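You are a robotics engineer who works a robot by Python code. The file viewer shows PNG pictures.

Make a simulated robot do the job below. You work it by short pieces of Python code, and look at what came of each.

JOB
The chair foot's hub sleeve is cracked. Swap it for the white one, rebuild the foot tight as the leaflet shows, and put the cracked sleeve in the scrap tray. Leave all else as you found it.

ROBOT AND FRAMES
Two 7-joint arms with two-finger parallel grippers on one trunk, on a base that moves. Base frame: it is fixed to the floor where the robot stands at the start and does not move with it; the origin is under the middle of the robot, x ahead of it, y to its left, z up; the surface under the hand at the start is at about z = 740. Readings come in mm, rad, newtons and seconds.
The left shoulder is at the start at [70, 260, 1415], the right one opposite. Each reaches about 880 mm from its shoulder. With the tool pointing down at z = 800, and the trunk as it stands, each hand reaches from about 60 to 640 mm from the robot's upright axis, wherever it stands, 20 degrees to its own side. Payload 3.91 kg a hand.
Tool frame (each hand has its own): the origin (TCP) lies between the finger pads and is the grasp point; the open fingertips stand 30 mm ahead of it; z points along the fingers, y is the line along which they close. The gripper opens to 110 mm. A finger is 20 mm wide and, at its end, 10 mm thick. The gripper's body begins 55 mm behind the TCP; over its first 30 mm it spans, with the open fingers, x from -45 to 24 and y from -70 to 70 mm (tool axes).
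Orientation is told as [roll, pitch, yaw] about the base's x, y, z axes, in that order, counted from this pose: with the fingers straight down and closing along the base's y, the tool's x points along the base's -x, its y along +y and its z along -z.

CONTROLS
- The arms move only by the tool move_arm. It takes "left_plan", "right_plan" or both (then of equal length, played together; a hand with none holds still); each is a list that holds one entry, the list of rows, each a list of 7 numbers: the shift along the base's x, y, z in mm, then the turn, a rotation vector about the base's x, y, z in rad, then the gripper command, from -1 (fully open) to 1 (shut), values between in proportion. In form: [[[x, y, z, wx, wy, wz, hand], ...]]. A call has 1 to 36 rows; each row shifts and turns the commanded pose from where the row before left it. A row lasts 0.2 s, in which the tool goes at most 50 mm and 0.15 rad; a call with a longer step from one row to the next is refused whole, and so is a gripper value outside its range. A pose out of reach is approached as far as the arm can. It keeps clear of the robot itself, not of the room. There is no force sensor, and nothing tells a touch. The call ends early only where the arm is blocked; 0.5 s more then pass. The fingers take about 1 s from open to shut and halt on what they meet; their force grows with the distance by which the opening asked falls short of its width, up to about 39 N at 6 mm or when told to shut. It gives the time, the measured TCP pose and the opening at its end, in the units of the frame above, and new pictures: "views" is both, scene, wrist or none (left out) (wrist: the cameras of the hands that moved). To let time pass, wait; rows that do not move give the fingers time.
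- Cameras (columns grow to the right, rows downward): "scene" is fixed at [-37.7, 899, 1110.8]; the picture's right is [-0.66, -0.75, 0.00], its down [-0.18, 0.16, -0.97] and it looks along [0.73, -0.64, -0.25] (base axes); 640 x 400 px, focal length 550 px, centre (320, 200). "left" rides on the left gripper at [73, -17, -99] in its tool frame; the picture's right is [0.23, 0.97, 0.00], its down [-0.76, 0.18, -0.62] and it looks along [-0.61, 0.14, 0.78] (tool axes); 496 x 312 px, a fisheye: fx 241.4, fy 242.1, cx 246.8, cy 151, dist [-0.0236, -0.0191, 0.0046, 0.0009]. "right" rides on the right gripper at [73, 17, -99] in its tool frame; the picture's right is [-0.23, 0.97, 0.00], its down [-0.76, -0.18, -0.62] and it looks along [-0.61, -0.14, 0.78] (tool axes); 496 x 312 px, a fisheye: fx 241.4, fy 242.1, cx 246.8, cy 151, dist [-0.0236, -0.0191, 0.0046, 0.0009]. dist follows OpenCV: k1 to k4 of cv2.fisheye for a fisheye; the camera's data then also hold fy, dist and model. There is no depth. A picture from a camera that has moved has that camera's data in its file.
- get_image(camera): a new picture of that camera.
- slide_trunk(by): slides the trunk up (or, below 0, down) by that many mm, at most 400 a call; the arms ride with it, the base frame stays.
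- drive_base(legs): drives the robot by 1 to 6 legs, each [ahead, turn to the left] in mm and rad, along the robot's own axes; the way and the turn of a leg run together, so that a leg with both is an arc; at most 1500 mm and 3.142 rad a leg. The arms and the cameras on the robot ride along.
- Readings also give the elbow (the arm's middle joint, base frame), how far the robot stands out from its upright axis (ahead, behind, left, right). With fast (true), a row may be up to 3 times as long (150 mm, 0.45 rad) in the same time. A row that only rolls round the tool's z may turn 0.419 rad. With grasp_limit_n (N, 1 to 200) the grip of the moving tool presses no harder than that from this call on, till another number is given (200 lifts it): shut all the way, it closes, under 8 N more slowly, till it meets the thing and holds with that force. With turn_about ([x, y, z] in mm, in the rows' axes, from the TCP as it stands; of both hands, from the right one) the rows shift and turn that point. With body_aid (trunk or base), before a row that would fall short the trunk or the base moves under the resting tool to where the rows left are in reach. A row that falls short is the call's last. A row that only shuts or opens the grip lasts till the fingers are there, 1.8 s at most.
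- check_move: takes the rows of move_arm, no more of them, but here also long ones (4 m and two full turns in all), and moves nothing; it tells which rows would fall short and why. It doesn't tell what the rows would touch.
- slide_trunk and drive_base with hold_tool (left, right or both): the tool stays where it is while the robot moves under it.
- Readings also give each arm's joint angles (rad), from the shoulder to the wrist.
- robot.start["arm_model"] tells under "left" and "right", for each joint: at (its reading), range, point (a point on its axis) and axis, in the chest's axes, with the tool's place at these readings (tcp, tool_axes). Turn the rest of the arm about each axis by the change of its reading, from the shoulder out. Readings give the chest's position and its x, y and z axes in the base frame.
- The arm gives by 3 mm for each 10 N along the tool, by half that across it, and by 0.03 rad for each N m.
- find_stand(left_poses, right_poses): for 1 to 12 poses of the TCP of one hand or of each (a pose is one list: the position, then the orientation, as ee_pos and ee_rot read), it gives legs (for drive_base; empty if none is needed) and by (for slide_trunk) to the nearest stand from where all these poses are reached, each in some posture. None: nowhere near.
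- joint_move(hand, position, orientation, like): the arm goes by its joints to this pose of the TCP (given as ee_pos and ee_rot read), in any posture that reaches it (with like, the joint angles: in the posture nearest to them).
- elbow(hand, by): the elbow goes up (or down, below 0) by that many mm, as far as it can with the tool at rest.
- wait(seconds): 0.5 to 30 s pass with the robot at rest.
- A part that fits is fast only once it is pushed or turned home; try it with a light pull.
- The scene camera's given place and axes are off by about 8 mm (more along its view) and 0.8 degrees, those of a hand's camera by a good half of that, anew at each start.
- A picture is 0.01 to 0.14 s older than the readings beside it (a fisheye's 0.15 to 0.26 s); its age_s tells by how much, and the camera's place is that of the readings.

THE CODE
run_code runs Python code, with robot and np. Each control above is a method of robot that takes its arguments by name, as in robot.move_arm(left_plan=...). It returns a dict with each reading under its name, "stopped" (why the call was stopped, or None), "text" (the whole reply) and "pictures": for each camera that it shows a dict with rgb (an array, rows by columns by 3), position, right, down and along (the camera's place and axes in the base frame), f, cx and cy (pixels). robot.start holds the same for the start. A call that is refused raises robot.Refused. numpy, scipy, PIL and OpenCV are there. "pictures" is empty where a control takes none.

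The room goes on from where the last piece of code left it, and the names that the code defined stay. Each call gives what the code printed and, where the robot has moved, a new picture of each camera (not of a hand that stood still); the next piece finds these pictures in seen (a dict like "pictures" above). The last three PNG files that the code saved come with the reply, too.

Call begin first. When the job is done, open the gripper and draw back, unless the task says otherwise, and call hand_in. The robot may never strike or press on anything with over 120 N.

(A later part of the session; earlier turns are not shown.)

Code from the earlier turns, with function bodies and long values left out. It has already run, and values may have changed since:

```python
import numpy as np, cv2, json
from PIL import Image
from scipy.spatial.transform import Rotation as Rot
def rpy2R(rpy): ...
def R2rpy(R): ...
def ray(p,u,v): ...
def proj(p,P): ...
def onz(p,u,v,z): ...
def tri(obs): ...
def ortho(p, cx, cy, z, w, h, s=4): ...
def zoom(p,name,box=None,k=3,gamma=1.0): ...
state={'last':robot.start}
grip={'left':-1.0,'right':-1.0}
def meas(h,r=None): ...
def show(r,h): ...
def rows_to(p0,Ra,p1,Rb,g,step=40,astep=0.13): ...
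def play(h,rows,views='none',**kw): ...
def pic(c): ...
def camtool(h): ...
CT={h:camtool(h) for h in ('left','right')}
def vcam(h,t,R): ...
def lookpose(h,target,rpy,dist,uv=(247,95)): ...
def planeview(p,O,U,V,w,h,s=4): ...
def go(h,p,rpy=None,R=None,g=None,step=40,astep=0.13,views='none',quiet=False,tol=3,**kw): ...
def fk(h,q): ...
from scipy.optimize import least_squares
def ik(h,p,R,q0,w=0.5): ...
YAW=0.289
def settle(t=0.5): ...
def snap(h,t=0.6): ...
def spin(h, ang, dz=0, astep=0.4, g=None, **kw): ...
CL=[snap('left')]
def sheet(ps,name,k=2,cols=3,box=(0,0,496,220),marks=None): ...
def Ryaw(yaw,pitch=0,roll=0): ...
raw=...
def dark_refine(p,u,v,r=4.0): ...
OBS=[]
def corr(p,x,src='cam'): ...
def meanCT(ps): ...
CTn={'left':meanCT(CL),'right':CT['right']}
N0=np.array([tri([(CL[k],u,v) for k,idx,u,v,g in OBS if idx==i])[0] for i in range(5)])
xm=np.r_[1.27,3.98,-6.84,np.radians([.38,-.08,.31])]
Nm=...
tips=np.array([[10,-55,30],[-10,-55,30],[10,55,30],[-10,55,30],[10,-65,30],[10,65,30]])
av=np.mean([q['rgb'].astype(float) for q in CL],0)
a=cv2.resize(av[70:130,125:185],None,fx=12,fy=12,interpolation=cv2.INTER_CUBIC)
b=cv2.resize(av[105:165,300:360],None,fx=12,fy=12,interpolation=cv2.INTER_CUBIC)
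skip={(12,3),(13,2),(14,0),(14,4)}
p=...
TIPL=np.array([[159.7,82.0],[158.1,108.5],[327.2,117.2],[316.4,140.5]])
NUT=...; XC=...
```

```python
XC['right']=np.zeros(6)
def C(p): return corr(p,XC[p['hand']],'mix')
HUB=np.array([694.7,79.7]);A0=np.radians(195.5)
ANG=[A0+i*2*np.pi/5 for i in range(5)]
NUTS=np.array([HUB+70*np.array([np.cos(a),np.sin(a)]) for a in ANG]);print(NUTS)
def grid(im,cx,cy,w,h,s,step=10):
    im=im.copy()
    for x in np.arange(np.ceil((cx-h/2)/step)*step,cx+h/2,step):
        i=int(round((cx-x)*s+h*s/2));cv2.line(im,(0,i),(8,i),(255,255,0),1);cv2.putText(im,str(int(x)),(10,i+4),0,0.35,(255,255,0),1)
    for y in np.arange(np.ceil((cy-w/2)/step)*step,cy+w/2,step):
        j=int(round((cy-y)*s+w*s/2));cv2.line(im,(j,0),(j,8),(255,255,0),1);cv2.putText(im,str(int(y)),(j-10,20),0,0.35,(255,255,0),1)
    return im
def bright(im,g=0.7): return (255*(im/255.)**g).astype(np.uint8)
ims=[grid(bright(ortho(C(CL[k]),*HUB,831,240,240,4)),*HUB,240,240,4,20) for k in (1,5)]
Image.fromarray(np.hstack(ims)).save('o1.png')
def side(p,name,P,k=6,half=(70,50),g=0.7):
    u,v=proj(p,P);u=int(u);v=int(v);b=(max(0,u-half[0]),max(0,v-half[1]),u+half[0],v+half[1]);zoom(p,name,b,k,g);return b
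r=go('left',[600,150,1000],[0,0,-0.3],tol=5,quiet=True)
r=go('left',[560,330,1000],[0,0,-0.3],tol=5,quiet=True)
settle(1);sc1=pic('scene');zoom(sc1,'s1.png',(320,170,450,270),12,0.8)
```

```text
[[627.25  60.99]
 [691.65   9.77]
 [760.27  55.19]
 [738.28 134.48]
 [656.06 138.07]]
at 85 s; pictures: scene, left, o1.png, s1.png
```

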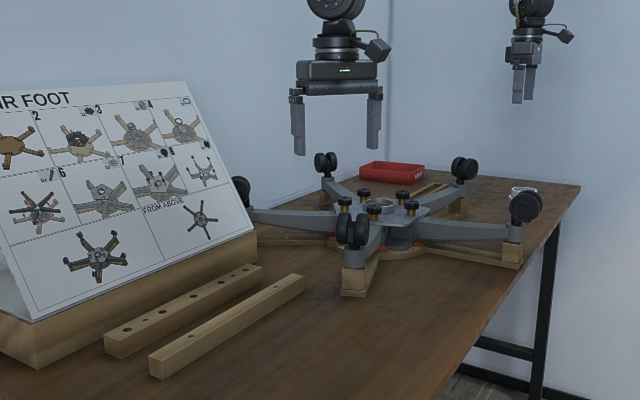

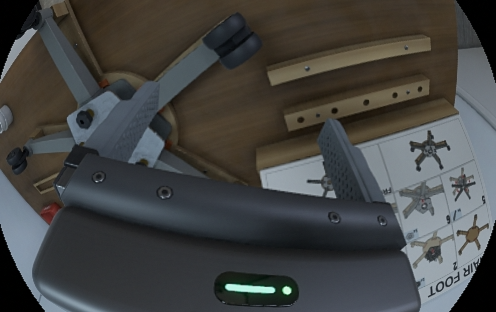

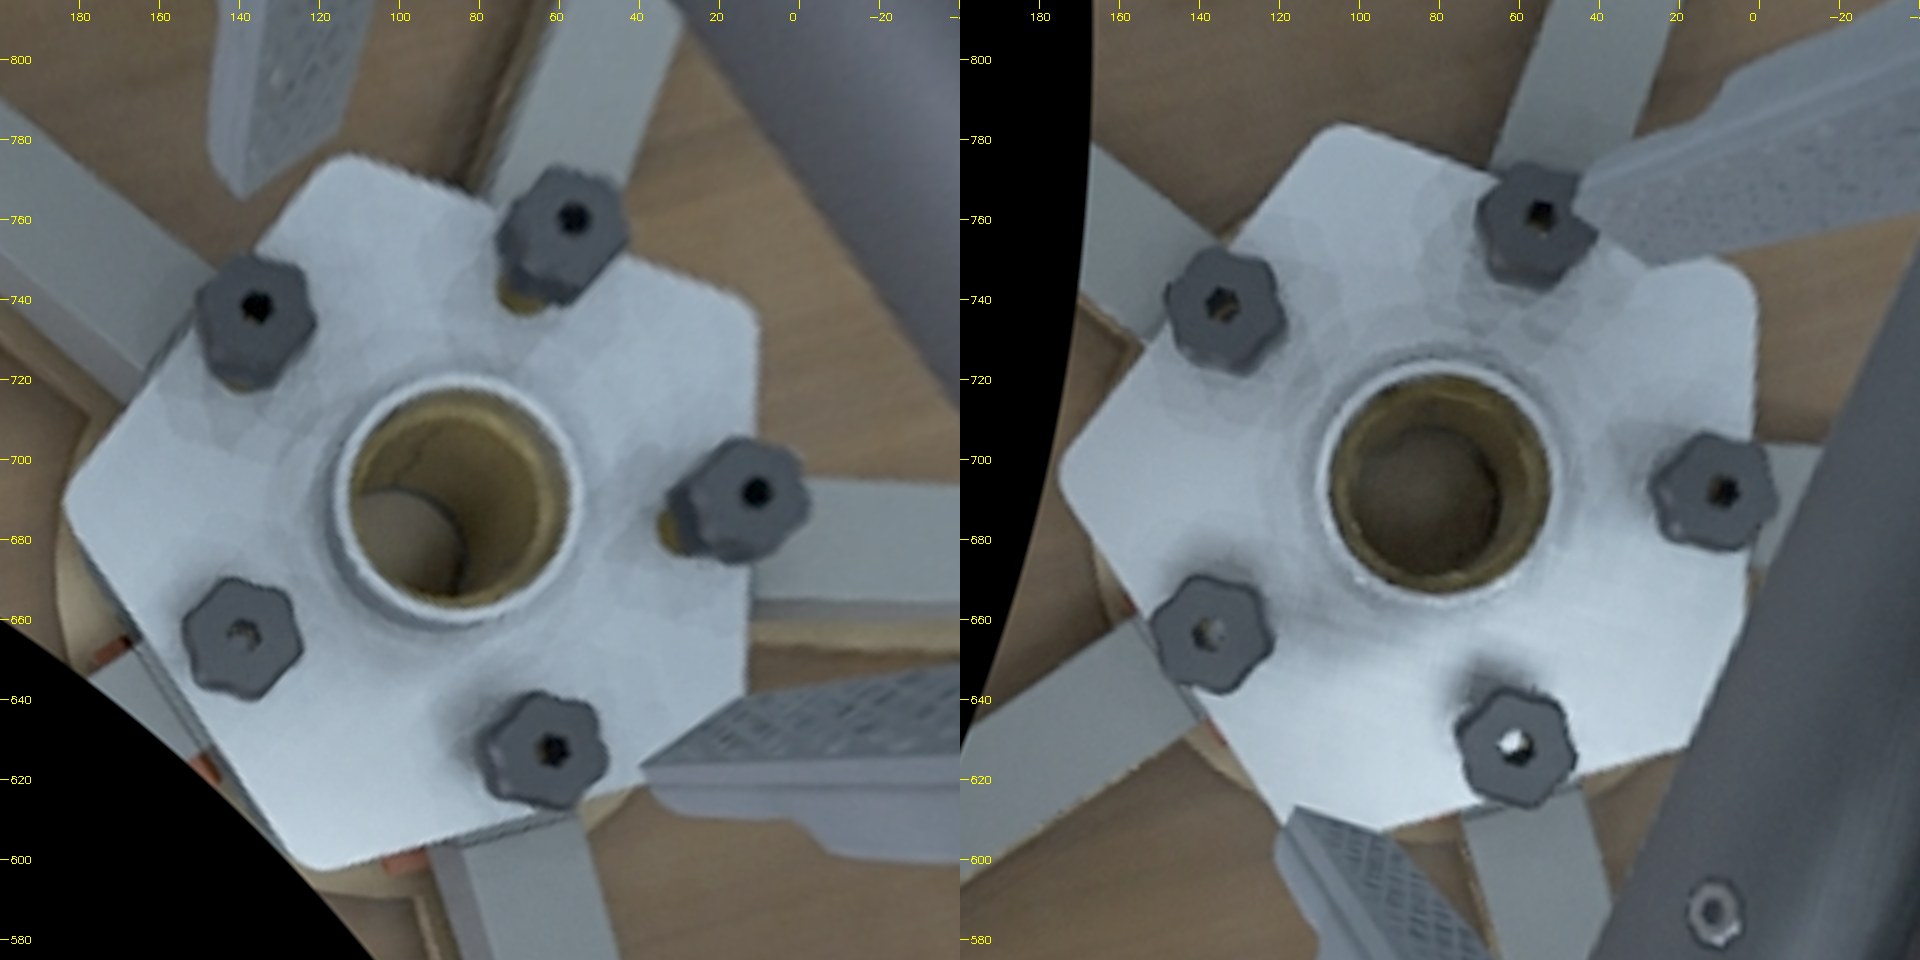

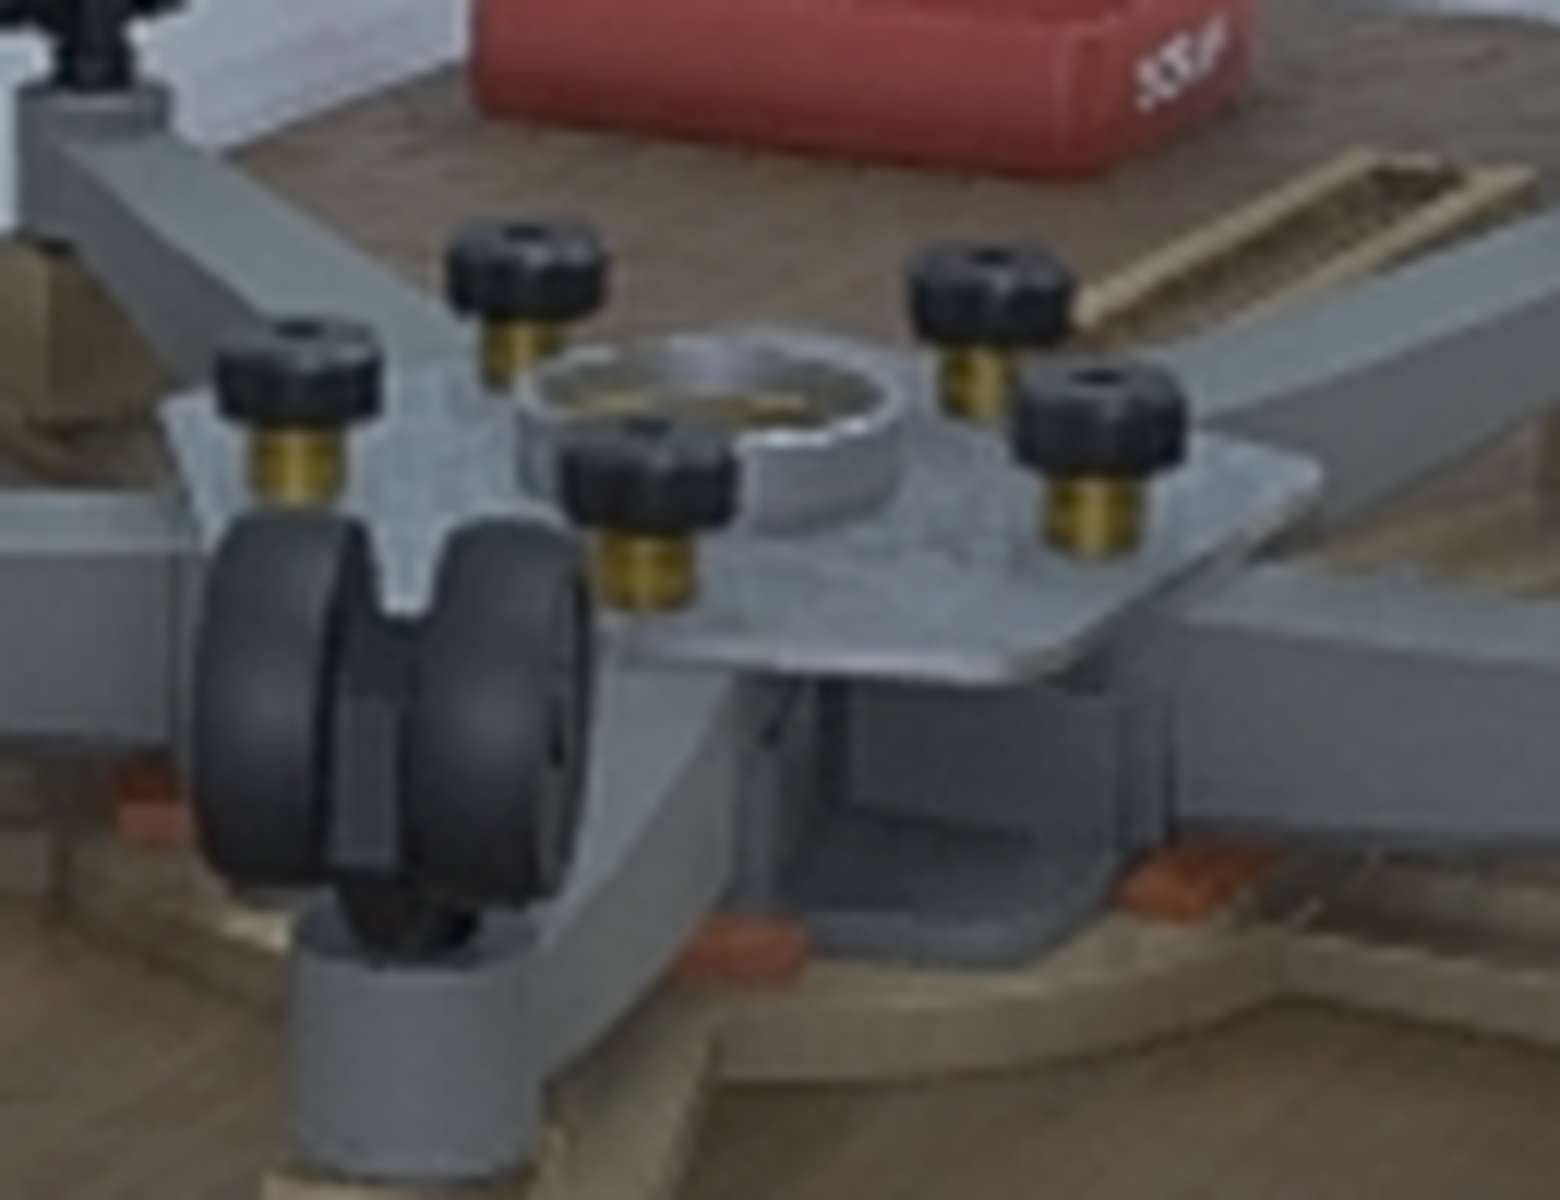

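```python
r=go('left',[500,400,1000],[0,0,0],tol=5,quiet=True)
CR=[]
r=go('right',[650,-30,1010],[0,0,0.6],tol=5)
H3=np.r_[HUB,831]
for rpy,d,uv in [([0,0,0.6],290,(247,90)),([0,-0.35,0.9],235,(247,90)),([0,0,1.6],210,(247,80)),([0.3,0,2.2],215,(247,90)),([0,0.35,2.6],200,(247,90)),([0,0,3.6],220,(230,70)),([0,0,4.8],220,(247,80)),([0,0,3.4],300,(290,60)),([0,-0.35,2.2],240,(247,100)),([0,0,1.0],250,(160,50)),([0,0,0.8],260,(330,50))]:
    t=lookpose('right',H3,rpy,d,uv)
    if t[2]<925: t[2]=925
    r=go('right',t,rpy,tol=6,quiet=True);p=snap('right',1.0);CR.append(p);show(state['last'],'right')
CTn['right']=meanCT(CR);print(CTn['right'][0])
sheet(CR,'cr.png',k=2,cols=2,box=(0,0,496,200),marks=[proj(C(p),NUT) for p in CR])
av=np.mean([q['rgb'].astype(float) for q in CR],0)
a=cv2.resize(av[110:170,140:200],None,fx=12,fy=12,interpolation=cv2.INTER_CUBIC);b=cv2.resize(av[70:130,320:380],None,fx=12,fy=12,interpolation=cv2.INTER_CUBIC)
Image.fromarray(np.clip(np.hstack([a,b])*1.8,0,255).astype(np.uint8)).save('tips.png')
```

```text
right t 89.0 pos [651.1, -30.8, 1009.1] rot [-0.005, 0.005, 0.601] open 109.8 stopped None
right t 91.2 pos [654.9, 65.0, 997.1] rot [0.005, -0.004, 0.6] open 109.8 stopped None
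right t 93.6 pos [655.0, 36.0, 934.6] rot [-0.002, -0.35, 0.9] open 109.8 stopped None
right t 96.4 pos [695.1, 78.4, 926.3] rot [-0.001, 0.003, 1.601] open 109.8 stopped None
right t 99.0 pos [723.2, 87.5, 925.0] rot [0.305, 0.0, 2.198] open 109.8 stopped None
right t 101.5 pos [674.8, 89.4, 925.3] rot [-0.003, 0.346, 2.604] open 109.8 stopped None
right t 104.7 pos [694.5, 65.8, 941.2] rot [0.001, 0.005, -2.681] open 109.8 stopped None
right t 108.1 pos [692.8, 84.9, 934.8] rot [-0.001, -0.001, -1.484] open 109.8 stopped None
right t 111.7 pos [702.8, 134.7, 1014.0] rot [0.0, 0.003, -2.884] open 109.8 stopped None
right t 115.3 pos [730.0, 20.5, 932.1] rot [0.001, -0.354, 2.198] open 109.8 stopped None
right t 118.8 pos [650.4, 156.1, 960.2] rot [0.001, 0.0, 0.997] open 109.8 stopped None
right t 121.3 pos [757.0, 17.9, 971.2] rot [-0.002, -0.001, 0.803] open 109.8 stopped None
[ 73.39  17.99 -98.51]
at 121 s; pictures: scene, right, left, tips.png
```

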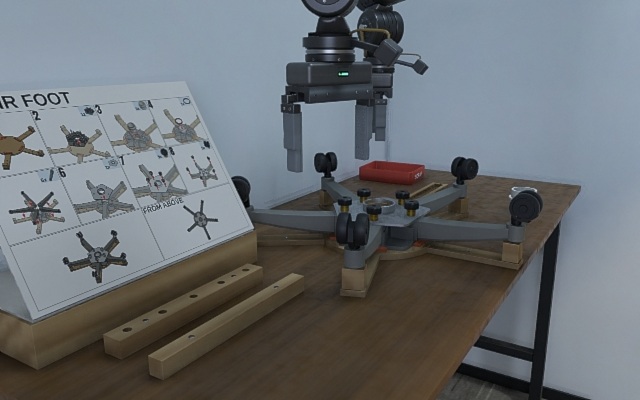

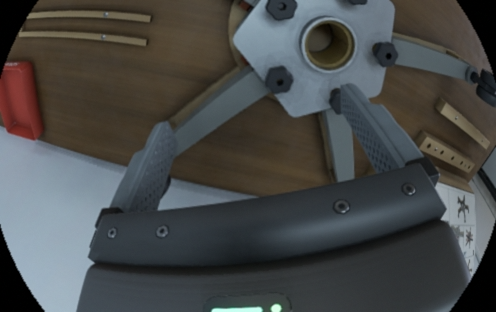

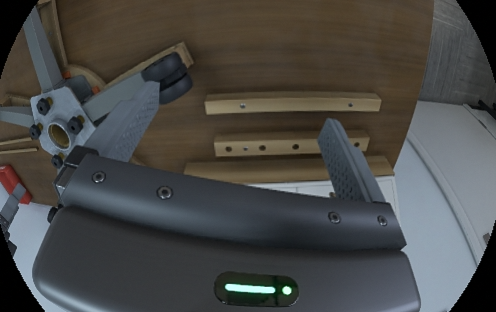

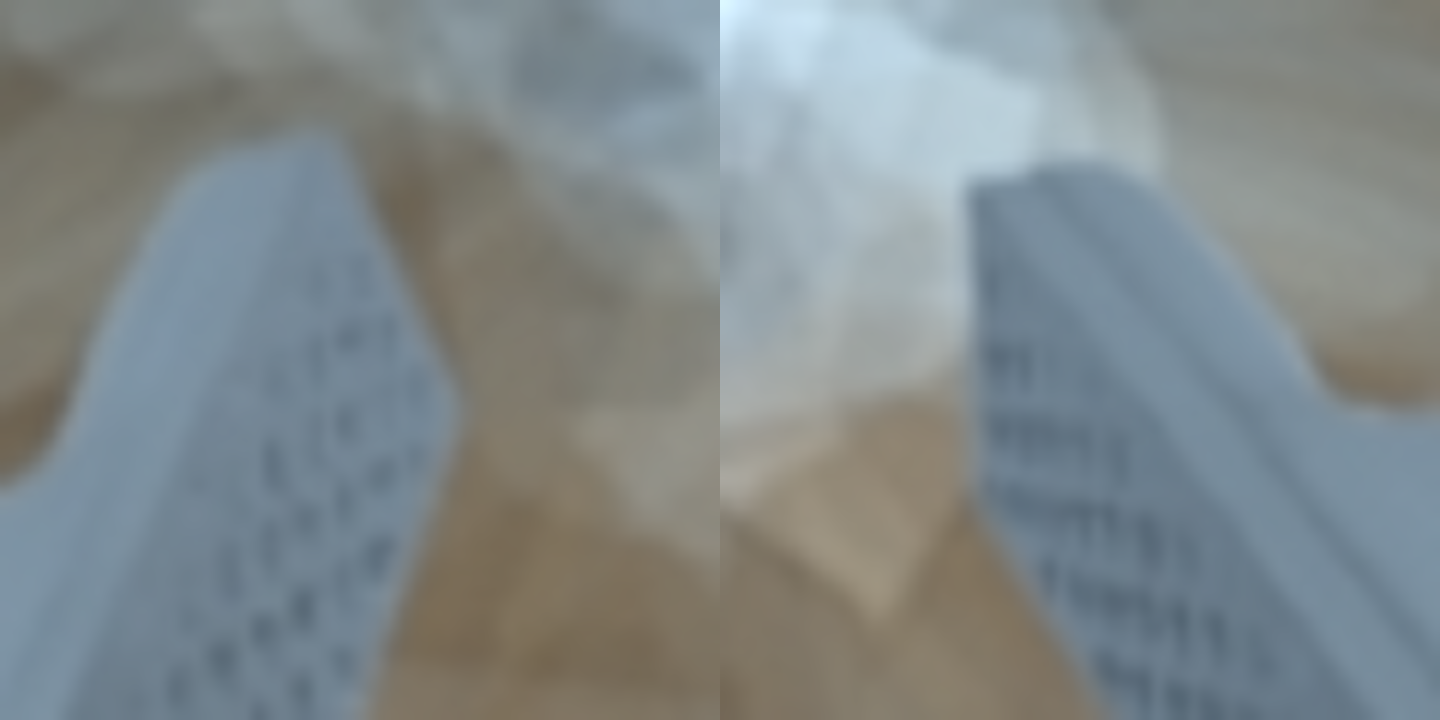

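View /workdir/runs/start0/cr.png

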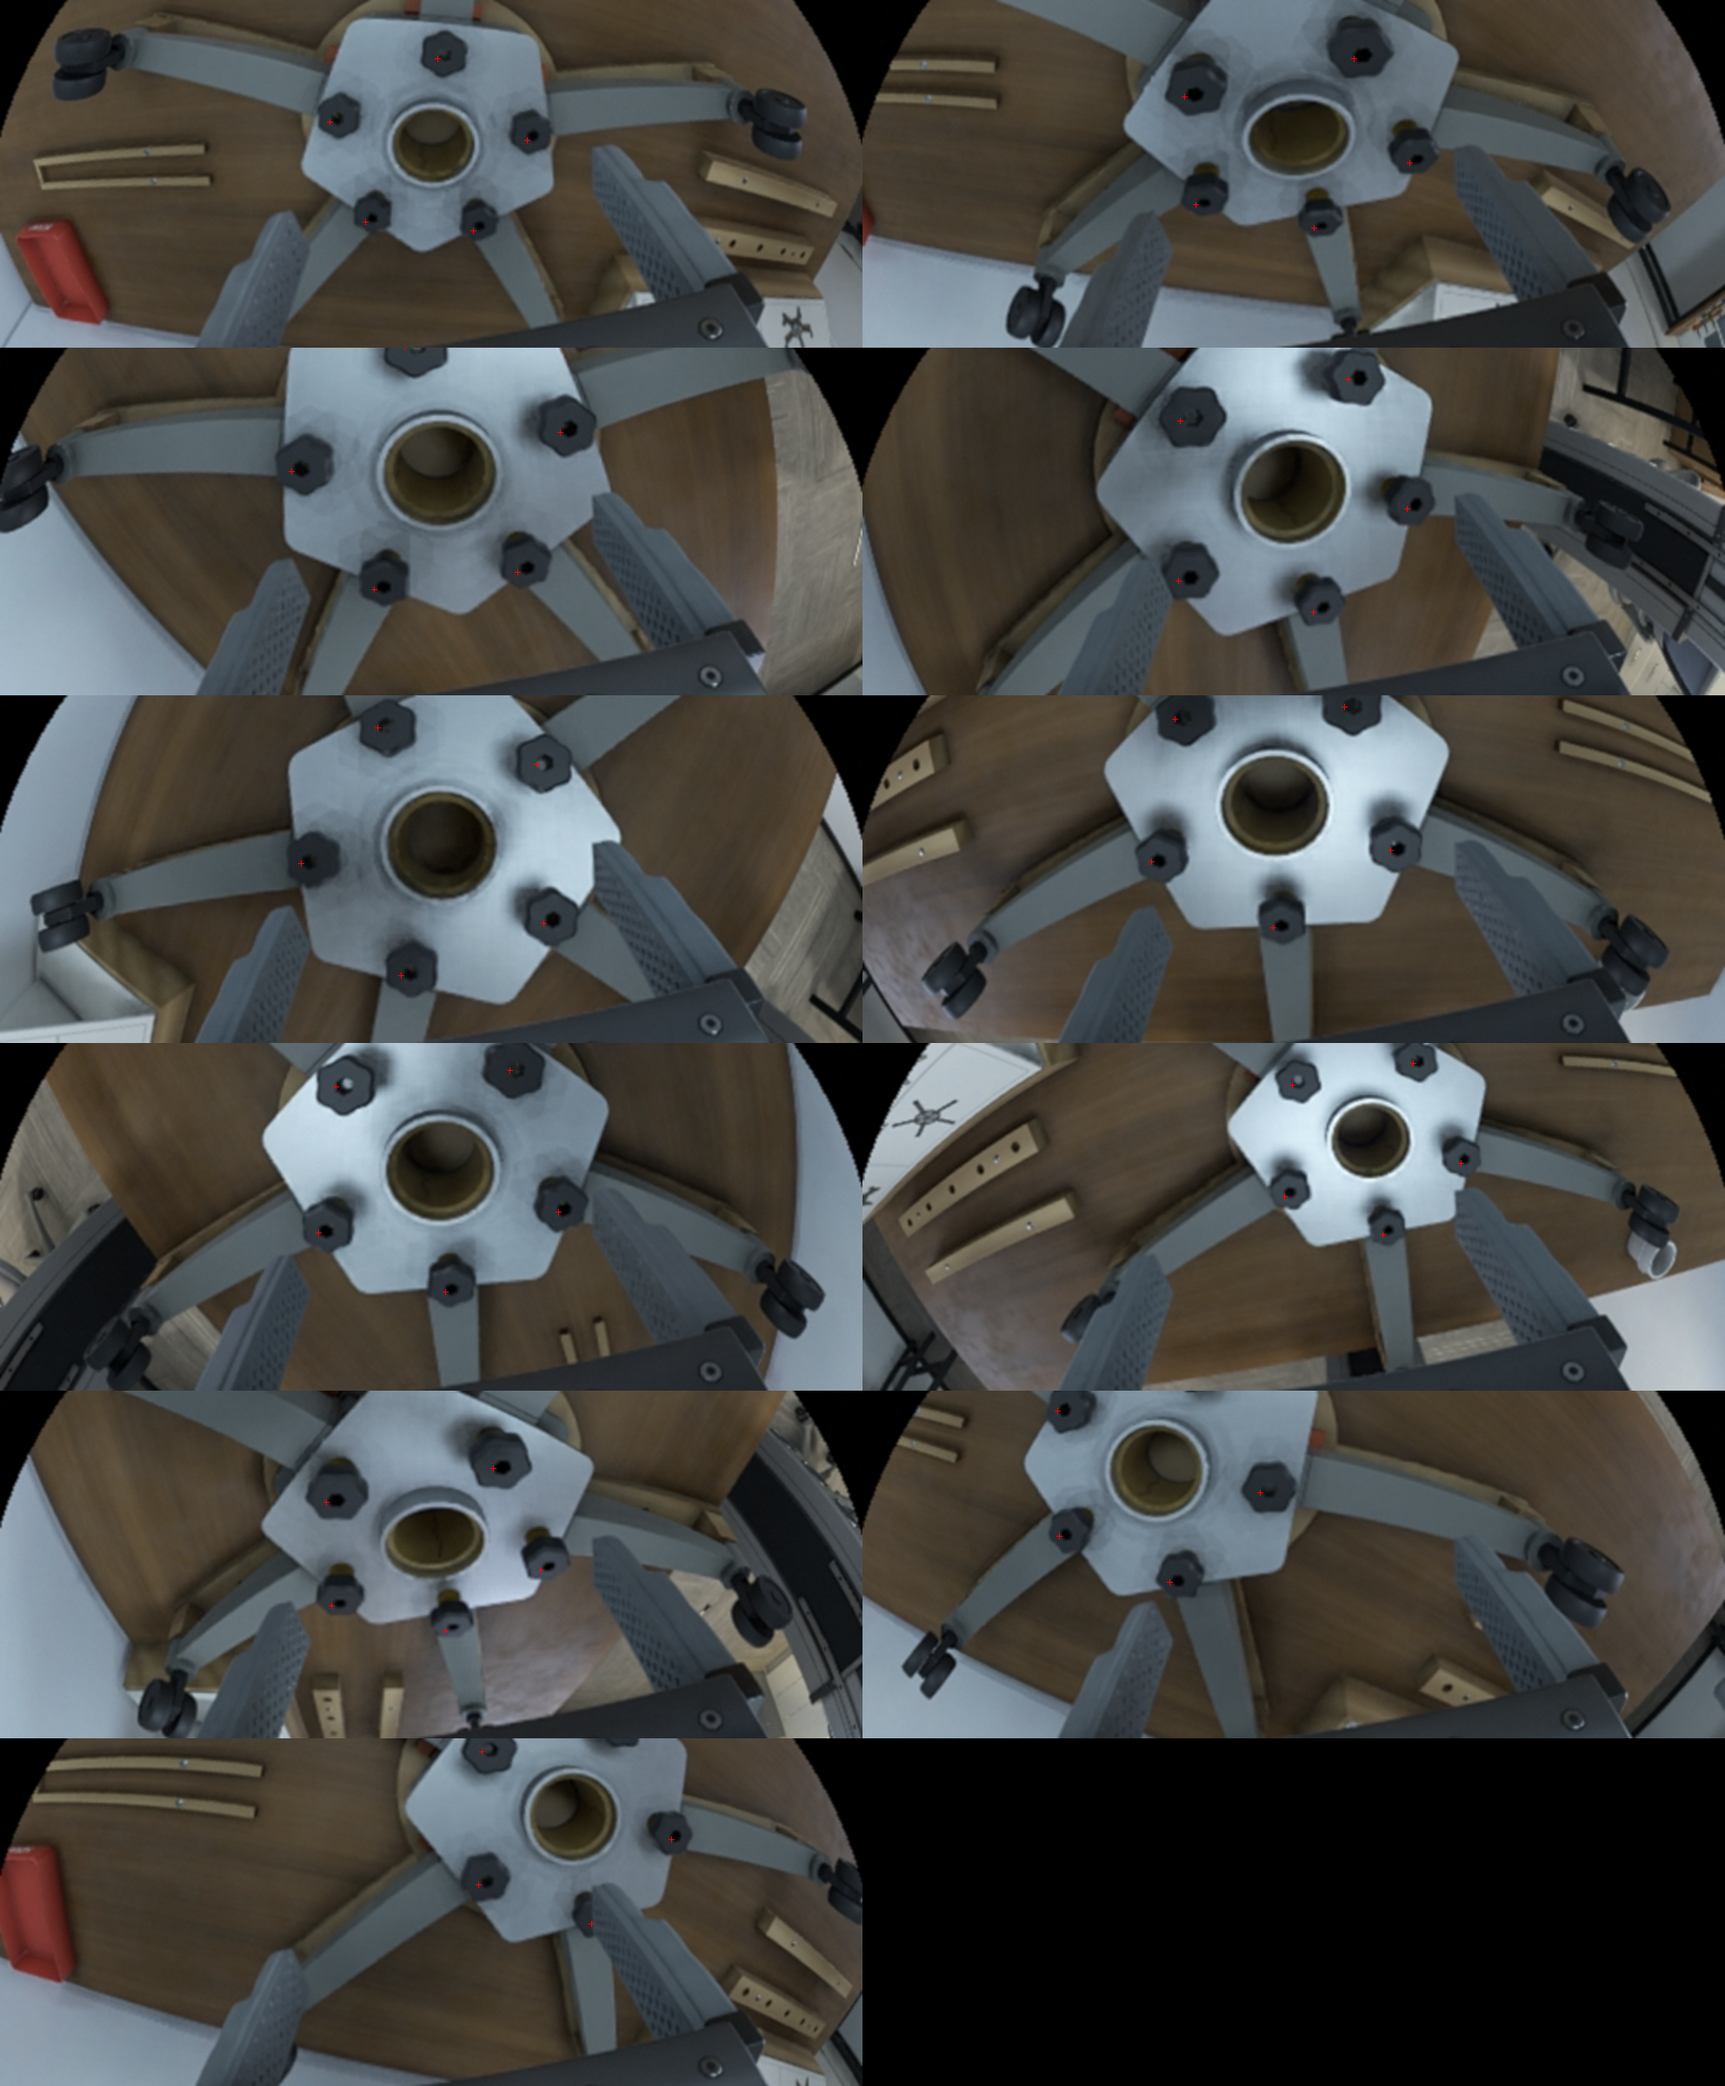

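```python
TIPR=np.array([[140+335/12-.46,110+128/12-.46],[140+462/12-.46,110+412/12-.46],[320+(965-720)/12-.46,70+180/12-.46],[320+(972-720)/12-.46,70+498/12-.46]])
XC['right']=np.zeros(6);off=np.array([4.3,-1.5])
for it in range(2):
    OR=[]
    for k,p in enumerate(CR):
        for i,(u,v) in enumerate(proj(C(p),NUT)+off):
            if v<8 or (k,i)==(10,3): continue
            u2,v2,g=dark_refine(p,u,v,3.5)
            if g and np.hypot(u2-u,v2-v)<2.5: OR.append((k,i,u2,v2))
    def f(x):
        N=NUT+x[6:9];cs=[corr(p,x[:6],'mix') for p in CR]
        p=CR[3];e=(proj(corr(p,x[:6],'tcp'),p['tcp']+tips[:4]@p['R'].T)-TIPR).ravel()
        return np.concatenate([(proj(cs[k],N[i])-[u,v]) for k,i,u,v in OR]+[e])
    s=least_squares(f,np.zeros(9));print(len(OR),'rms',np.sqrt(np.mean(s.fun**2)),s.x[:3],np.degrees(s.x[3:6]),'shift',s.x[6:],s.fun[-8:])
    XC['right']=s.x[:6].copy();off=0
# scene camera correction from nut tops
print(proj(sc1,NUT))
```

```text
42 rms 0.5669141464716665 [ 1.42 -5.68 -1.  ] [-0.38 -0.49  0.39] shift [-0.46  0.24  0.75] [ 0.27  0.29  1.19  0.36 -1.53 -0.33 -0.95  0.92]
43 rms 0.5694356245367107 [ 1.47 -5.68 -1.1 ] [-0.38 -0.49  0.39] shift [-0.47  0.21  0.79] [ 0.34  0.24  1.24  0.3  -1.57 -0.34 -0.99  0.89]
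[[414.26 205.6 ]
 [405.95 196.02]
 [367.66 193.62]
 [348.61 201.53]
 [377.1  209.53]]
at 121 s; pictures: none, as the robot has not moved
```

```python
SV=[]
r=go('right',[720,-250,1080],[0,-0.15,0.5],tol=6,quiet=True);SV.append(snap('right'))
r=go('right',[560,-330,1080],[0,0.1,0.3],tol=6,quiet=True);SV.append(snap('right'))
r=go('left',[480,420,1080],[0,0.1,0.1],tol=6,quiet=True);SV.append(snap('left'))
Image.fromarray(grid(bright(ortho(C(SV[0]),850,-300,740,800,700,1.6)),850,-300,800,700,1.6,50)).save('sv0.png')
Image.fromarray(grid(bright(ortho(C(SV[1]),650,-300,740,800,600,1.6)),650,-300,800,600,1.6,50)).save('sv1.png')
Image.fromarray(grid(bright(ortho(C(SV[2]),520,420,740,800,600,1.6)),520,420,800,600,1.6,50)).save('sv2.png')
```

```text
OFF by 24.4 0.043 
 time: 126.1
left_ee_pos: [500.1, 400.9, 999.2]
left_ee_rot: [0.001, -0.003, -0.001]
left_opening: 110.0
left_joint angles: [1.511, 0.841, -2.126, 2.044, -1.038, -0.298, 2.414]
left_elbow: [384.6, 567.4, 1383.8]
right_ee_pos: [581.9, -319.4, 1081.4]
right_ee_rot: [0.003, 0.064, 0.324]
right_opening: 109.8
right_joint angles: [1.953, 1.061, -2.539, 2.508, -1.038, -0.307, 2.794]
right_elbow: [628.3, -510.4, 1468.4]
right hand out of reach, approached as far as the arm can: row 5 (row 5: joint 3, 4 at its end (1 is at the shoulder); short by 25.0 mm and 0.035 rad)
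right joints allow a turn about the tool's z of: [0.175, -5.76]
trunk travel left (down, up): [-925.0, 15.0]
robot x, y, heading: [205.2, -34.8, 0.289]
stands out: [483.0, 284.0, 604.0, 657.0]
chest position: [209.9, -30.7, 1415.6]
chest axes: [[0.9582, 0.2859, -0.0005], [-0.2859, 0.9582, -0.0005], [0.0003, 0.0006, 1.0]]
at 128 s; pictures: scene, right, left, sv0.png, sv1.png, sv2.png
```

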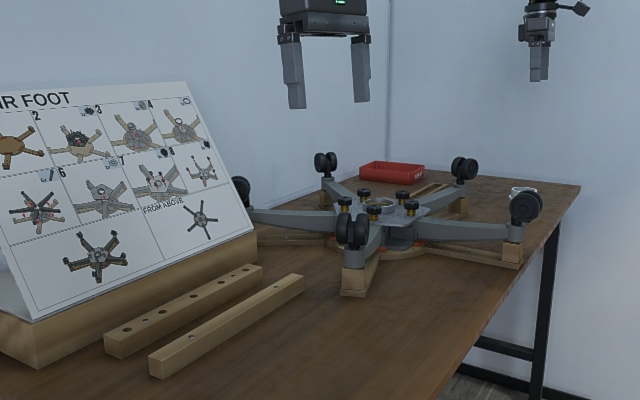

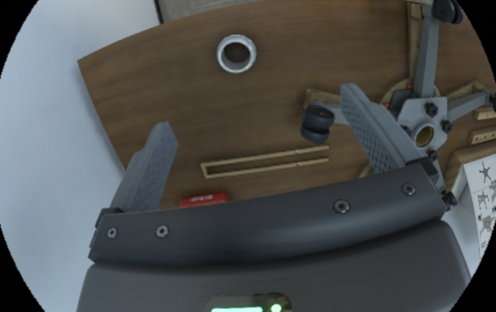

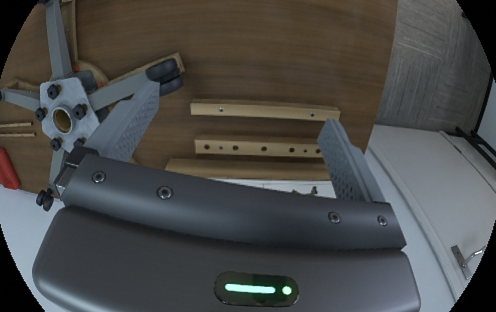

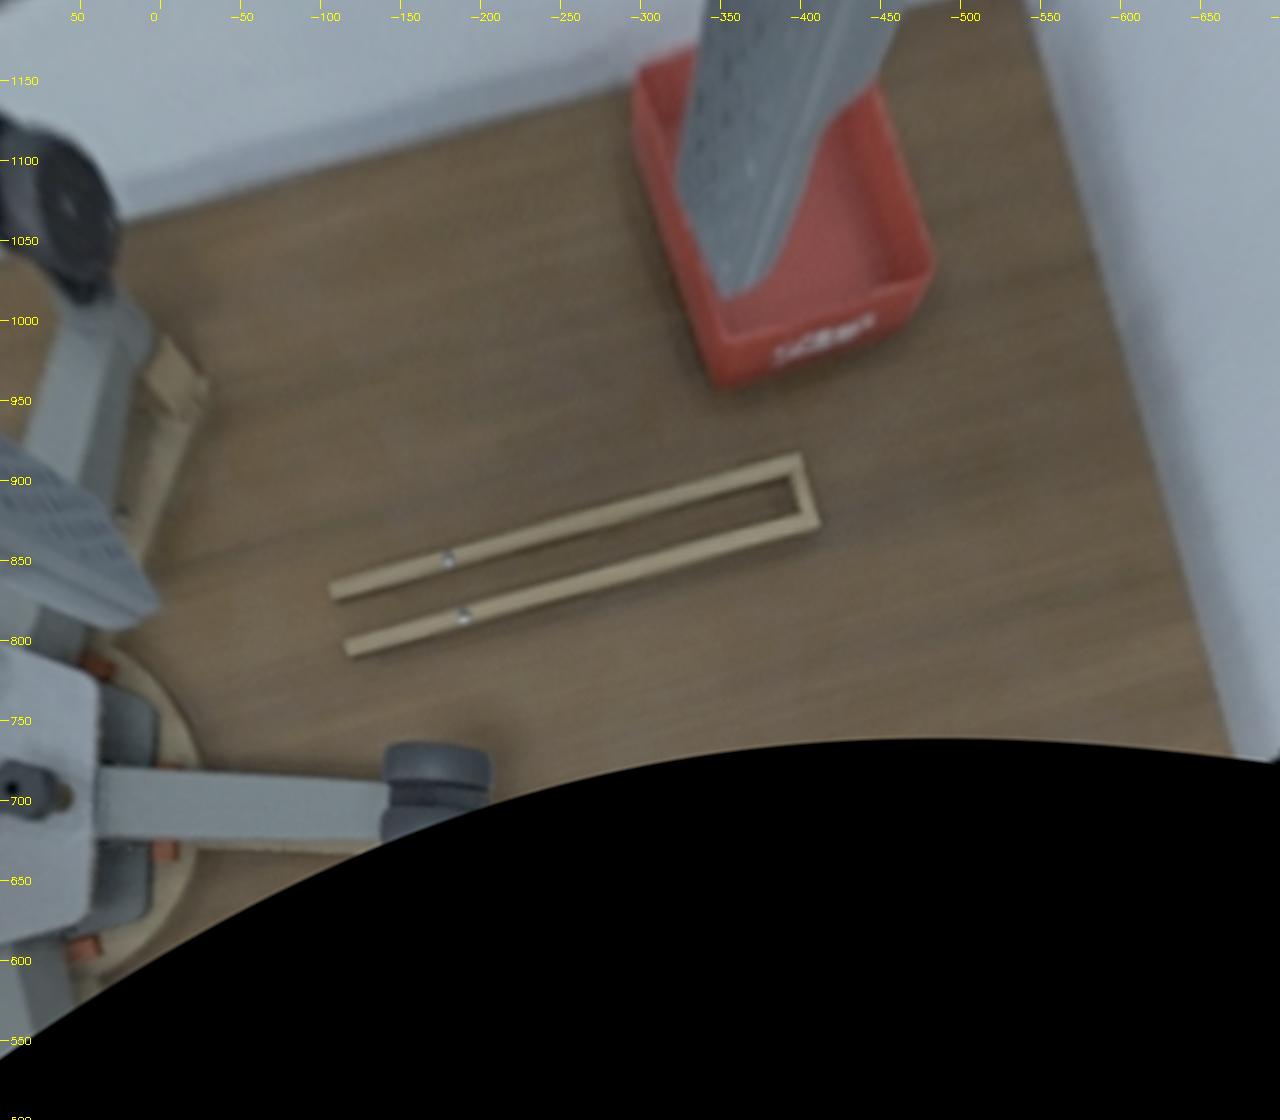

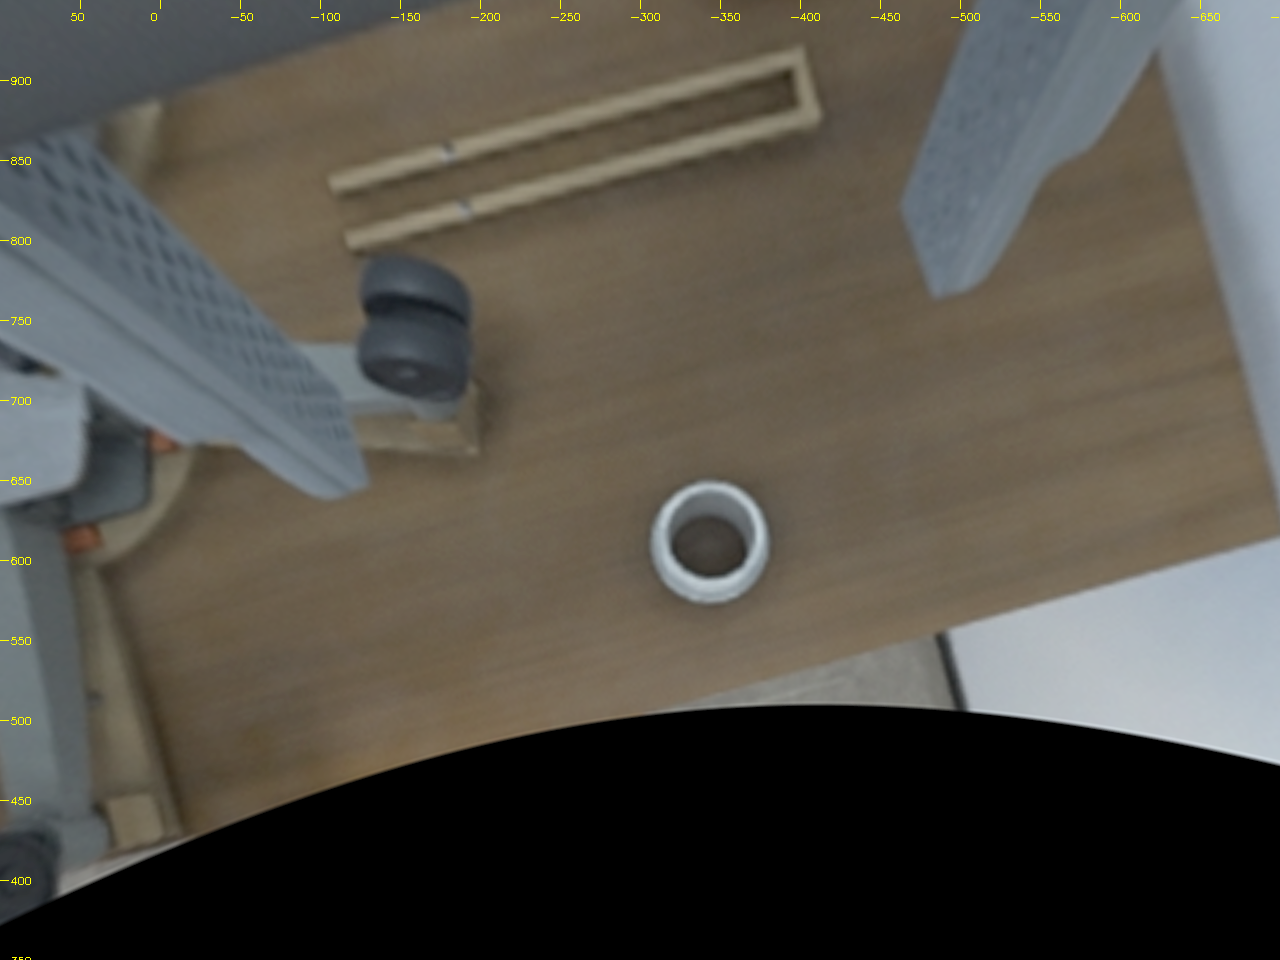

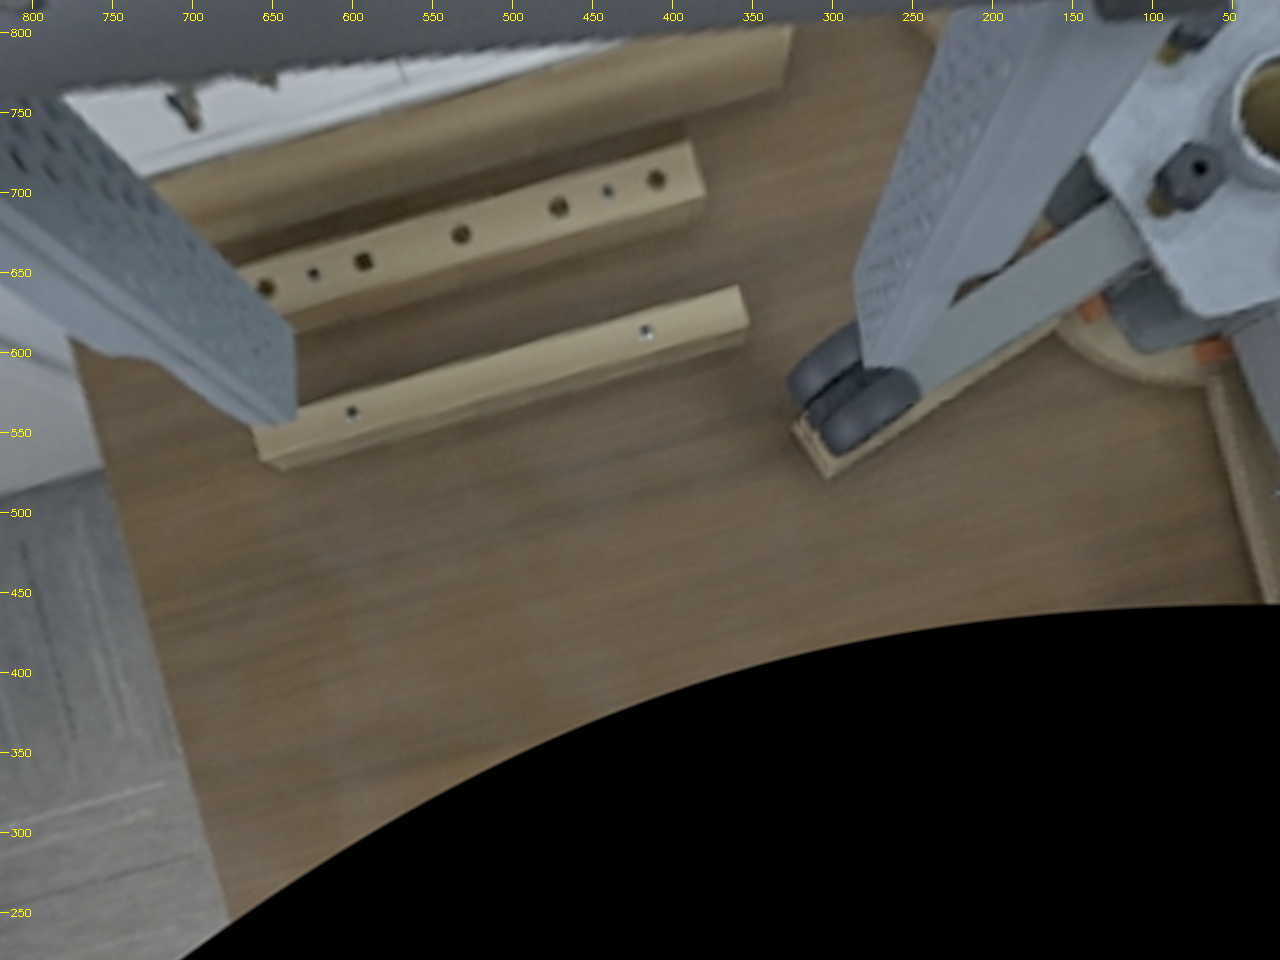

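```python
def lobes(ps,c,z=831):
    tot=0;out=[]
    th=np.linspace(0,2*np.pi,180,endpoint=False);rr=np.linspace(13,17.5,10)
    for p in ps:
        q=C(p);P=np.stack([c[0]+rr[:,None]*np.cos(th),c[1]+rr[:,None]*np.sin(th),np.full((10,180),z)],-1)
        uv=proj(q,P).astype(np.float32)
        d=np.r_[c,z]-q['position'];tilt=np.hypot(d[0],d[1])/-d[2]
        if uv[...,1].min()<1 or uv[...,1].max()>170 or tilt>0.45: continue
        g=cv2.remap(p['rgb'].astype(np.float32).mean(2),uv[...,0],uv[...,1],cv2.INTER_LINEAR)
        a=(-g.mean(0)*np.exp(6j*th)).mean();tot+=a;out.append(round(np.degrees(np.angle(a))/6,1))
    return np.degrees(np.angle(tot))/6,out
LOB=[]
for i in range(5):
    a,o=lobes(CL+CR,NUTS[i]);LOB.append(a);print(i,round(a,1),o)
def gval(w): return float(np.clip(1-2*w/110,-1,1))
r=go('right',[640,-300,1030],[0,0,0.5],tol=6,quiet=True)
r=go('left',[656,138,980],[0,0,-0.6],g=gval(42),tol=6)
r=go('left',[656,138,890],[0,0,-0.6],tol=6)
for i in range(3): show(settle(),'left')
for d in (0,0.5,0.5,0.5,0.5,-1,-1,0,0):
    r=play('left',[[d,0,0,0,0,0,grip['left']]]);show(r,'left')
```

```text
0 16.0 [np.float64(19.1), np.float64(14.9), np.float64(14.8), np.float64(15.6), np.float64(14.4), np.float64(21.1), np.float64(16.0)]
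1 11.2 [np.float64(11.2), np.float64(10.1), np.float64(18.6), np.float64(9.5)]
2 17.9 [np.float64(22.9), np.float64(19.3), np.float64(17.2), np.float64(14.7)]
3 14.3 [np.float64(14.0), np.float64(14.6), np.float64(14.8), np.float64(15.2), np.float64(7.6), np.float64(14.9)]
4 15.3 [np.float64(15.8), np.float64(14.5), np.float64(13.2), np.float64(22.2), np.float64(16.9), np.float64(13.0), np.float64(12.4), np.float64(15.3), np.float64(14.4), np.float64(14.9), np.float64(14.1), np.float64(26.5), np.float64(15.0)]
left t 131.6 pos [654.5, 137.2, 981.8] rot [-0.002, 0.0, -0.596] open 42.3 stopped None
left t 132.6 pos [655.5, 139.7, 888.1] rot [-0.002, 0.0, -0.596] open 42.3 stopped None
left t 133.1 pos [655.8, 139.3, 889.9] rot [0.004, 0.001, -0.602] open 42.3 stopped None
left t 133.6 pos [655.9, 139.3, 890.0] rot [0.004, 0.001, -0.602] open 42.3 stopped None
left t 134.1 pos [655.9, 139.4, 890.0] rot [0.004, 0.001, -0.602] open 42.3 stopped None
left t 134.3 pos [655.9, 139.3, 890.0] rot [0.004, 0.001, -0.602] open 42.3 stopped None
left t 134.8 pos [656.1, 139.2, 889.9] rot [0.004, 0.001, -0.602] open 42.3 stopped None
left t 135.0 pos [656.2, 139.1, 889.8] rot [0.004, 0.001, -0.602] open 42.3 stopped None
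left t 135.7 pos [658.7, 138.4, 889.9] rot [0.004, 0.001, -0.602] open 42.3 stopped None
left t 136.2 pos [657.4, 139.5, 889.2] rot [0.004, 0.001, -0.602] open 42.3 stopped None
left t 136.7 pos [656.2, 138.4, 888.6] rot [0.004, 0.001, -0.602] open 42.3 stopped None
left t 137.2 pos [656.5, 139.5, 888.7] rot [0.004, 0.001, -0.602] open 42.3 stopped None
left t 137.5 pos [656.5, 139.5, 888.7] rot [0.004, 0.001, -0.602] open 42.3 stopped None
left t 137.8 pos [656.5, 139.5, 888.6] rot [0.004, 0.001, -0.602] open 42.3 stopped None
at 138 s; pictures: scene, right, left
```

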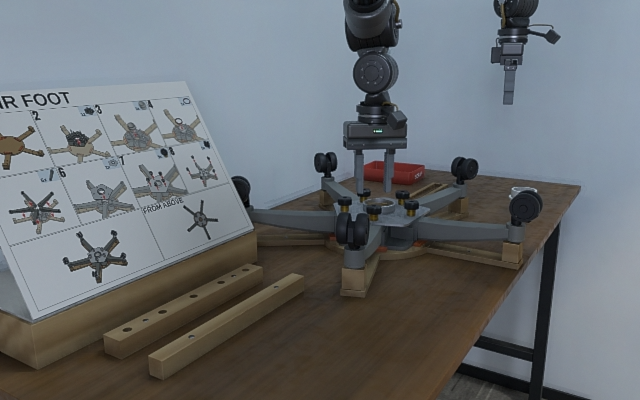

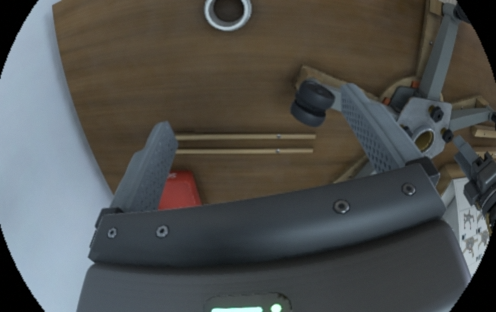

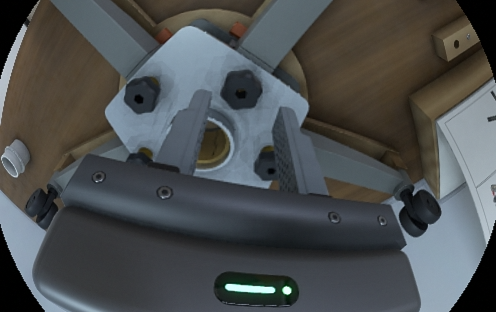

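```python
CMD={h:[*meas(h)] for h in ('left','right')}
NS={'left':1,'right':1}
LOG=[]
def bad(r): 
    t=r['text']; return bool(r['stopped']) or ('out of reach' in t) or ('blocked' in t)
def resync(h):
    CMD[h]=[*meas(h)];NS[h]=1
def err(h):
    p,R=meas(h);return p-CMD[h][0],Rot.from_matrix(R@CMD[h][1].T).as_rotvec()
def learn(h,nmax=12):
    e,w=err(h);NS[h]=min(NS[h]+1,nmax);k=1/NS[h]
    CMD[h][0]=CMD[h][0]+k*e;CMD[h][1]=Rot.from_rotvec(k*w).as_matrix()@CMD[h][1]
def play(h,rows,views='none',free=False,**kw):
    r=None
    for i in range(0,len(rows),36):
        rs=[[float(x) for x in row] for row in rows[i:i+36]]
        r=robot.move_arm(**{h+'_plan':[rs]},views=views,**kw); state['last']=r
        for row in rs:
            CMD[h][0]=CMD[h][0]+np.array(row[:3]);CMD[h][1]=Rot.from_rotvec(row[3:6]).as_matrix()@CMD[h][1]
        r['ok']=not bad(r)
        e,w=err(h);LOG.append((h,r['time'],CMD[h][0].copy(),e,w,free))
        if bad(r):
            print('!!!',r['stopped'],[l for l in r['text'].split('\n') if 'reach' in l or 'block' in l or 'stop' in l],'err',e,w);resync(h);break
        if free: learn(h)
    return r
def show(r,h,tag=''):
    e,w=err(h);print(f"{tag}{h} t{r['time']} cmd{CMD[h][0]} yaw {np.degrees(R2rpy(CMD[h][1])[2]):.1f} err{e} mrad{(w*1000).round(0)} open {r[h+'_opening']} q7 {r[h+'_joint angles'][6]}")
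def go(h,p,rpy=None,R=None,g=None,step=40,astep=0.13,quiet=False,free=True,yaw=None,**kw):
    p0,Ra=CMD[h]
    if g is not None: grip[h]=g
    if yaw is not None: rpy=[0,0,np.radians(yaw)]
    Rb=R if R is not None else (rpy2R(rpy) if rpy is not None else Ra)
    r=play(h,rows_to(p0,Ra,p,Rb,grip[h],step,astep),free=free,**kw)
    if not quiet: show(r,h)
    return r
def rel(h,d,**kw): return go(h,CMD[h][0]+np.array(d,float),**kw)
def spin(h,deg,dz=0,astep=0.4,g=None,quiet=False,free=False,**kw):
    if g is not None: grip[h]=g
    ang=np.radians(deg);n=max(1,int(np.ceil(abs(ang)/astep)))
    ax=-CMD[h][1][:,2]
    r=play(h,[[0,0,dz/n,*(ax*ang/n),grip[h]]]*n,free=free,**kw)
    if not quiet: show(r,h)
    return r
def hand(h,g,quiet=False,**kw):
    grip[h]=g;r=play(h,[[0,0,0,0,0,0,g]],**kw)
    if not quiet: show(r,h)
    return r
for d in ([0,0,10],[10,0,0],[0,10,0],[-10,0,0],[0,-10,0],[0,0,-10]): rel('left',d)
go('left',[*NUTS[4],885],yaw=15.3)
for k in range(5): spin('left',-60,free=True)
print(state['last']['text'])
```

```text
left t138.4 cmd[656.65 139.15 899.  ] yaw -34.5 err[ 0.15 -0.35  0.4 ] mrad[ 1. -1. -0.] open 42.3 q7 2.032
left t139.0 cmd[667.1  138.6  899.57] yaw -34.5 err[ 0.9  -1.1   1.13] mrad[-1.  0.  0.] open 42.3 q7 2.004
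left t139.6 cmd[666.73 149.1  899.28] yaw -34.5 err[-1.12  1.5  -0.88] mrad[-0.  0.  0.] open 42.3 q7 1.991
left t140.3 cmd[656.56 149.08 899.1 ] yaw -34.5 err[-0.66 -0.08 -0.7 ] mrad[-1. -1. -0.] open 42.3 q7 2.032
left t140.8 cmd[656.7  139.1  899.12] yaw -34.5 err[0.7  0.1  0.08] mrad[-0.  0.  0.] open 42.3 q7 2.04
left t141.5 cmd[656.8  138.93 889.11] yaw -34.5 err[ 0.6  -1.03 -0.01] mrad[-0.  0.  0.] open 42.3 q7 2.021
left t143.4 cmd[655.97 138.23 884.96] yaw 15.3 err[-0.67  1.07 -0.26] mrad[-1. -1.  1.] open 42.3 q7 2.765
left t144.3 cmd[655.92 138.4  884.91] yaw -44.7 err[-0.42  1.4  -0.41] mrad[-1.  1.  0.] open 42.3 q7 1.861
left t145.4 cmd[655.91 138.52 884.86] yaw -104.7 err[-0.11  1.08 -0.46] mrad[-1.  7. -6.] open 42.3 q7 0.812
left t146.4 cmd[655.88 138.57 884.82] yaw -164.7 err[-0.28  0.53 -0.42] mrad[ 3.  4. -1.] open 42.3 q7 -0.222
left t147.4 cmd[655.82 138.63 884.78] yaw 135.3 err[-0.62  0.57 -0.48] mrad[ 5. -2.  3.] open 42.3 q7 -1.281
left t148.5 cmd[655.83 138.57 884.74] yaw 75.3 err[ 0.07 -0.57 -0.34] mrad[ 3. -3.  0.] open 42.3 q7 -2.323
time: 148.5
left_ee_pos: [655.9, 138.0, 884.4]
left_ee_rot: [-0.001, -0.004, 1.314]
left_opening: 42.3
left_joint angles: [1.299, -0.052, -2.183, 1.258, -0.927, -0.093, -2.323]
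left_elbow: [556.0, 298.3, 1294.7]
right_ee_pos: [640.2, -301.3, 1030.8]
right_ee_rot: [-0.001, 0.003, 0.499]
right_opening: 109.8
right_joint angles: [1.656, 1.056, -2.246, 2.276, -1.066, -0.339, 2.48]
right_elbow: [640.4, -506.5, 1411.0]
left joints allow a turn about the tool's z of: [0.873, -5.76]
trunk travel left (down, up): [-925.0, 15.0]
robot x, y, heading: [205.2, -34.8, 0.289]
stands out: [537.0, 284.0, 325.0, 655.0]
chest position: [210.6, -31.7, 1412.1]
chest axes: [[0.9582, 0.2861, -0.0002], [-0.2861, 0.9582, 0.0002], [0.0003, -0.0001, 1.0]]
at 148 s; pictures: scene, left
```

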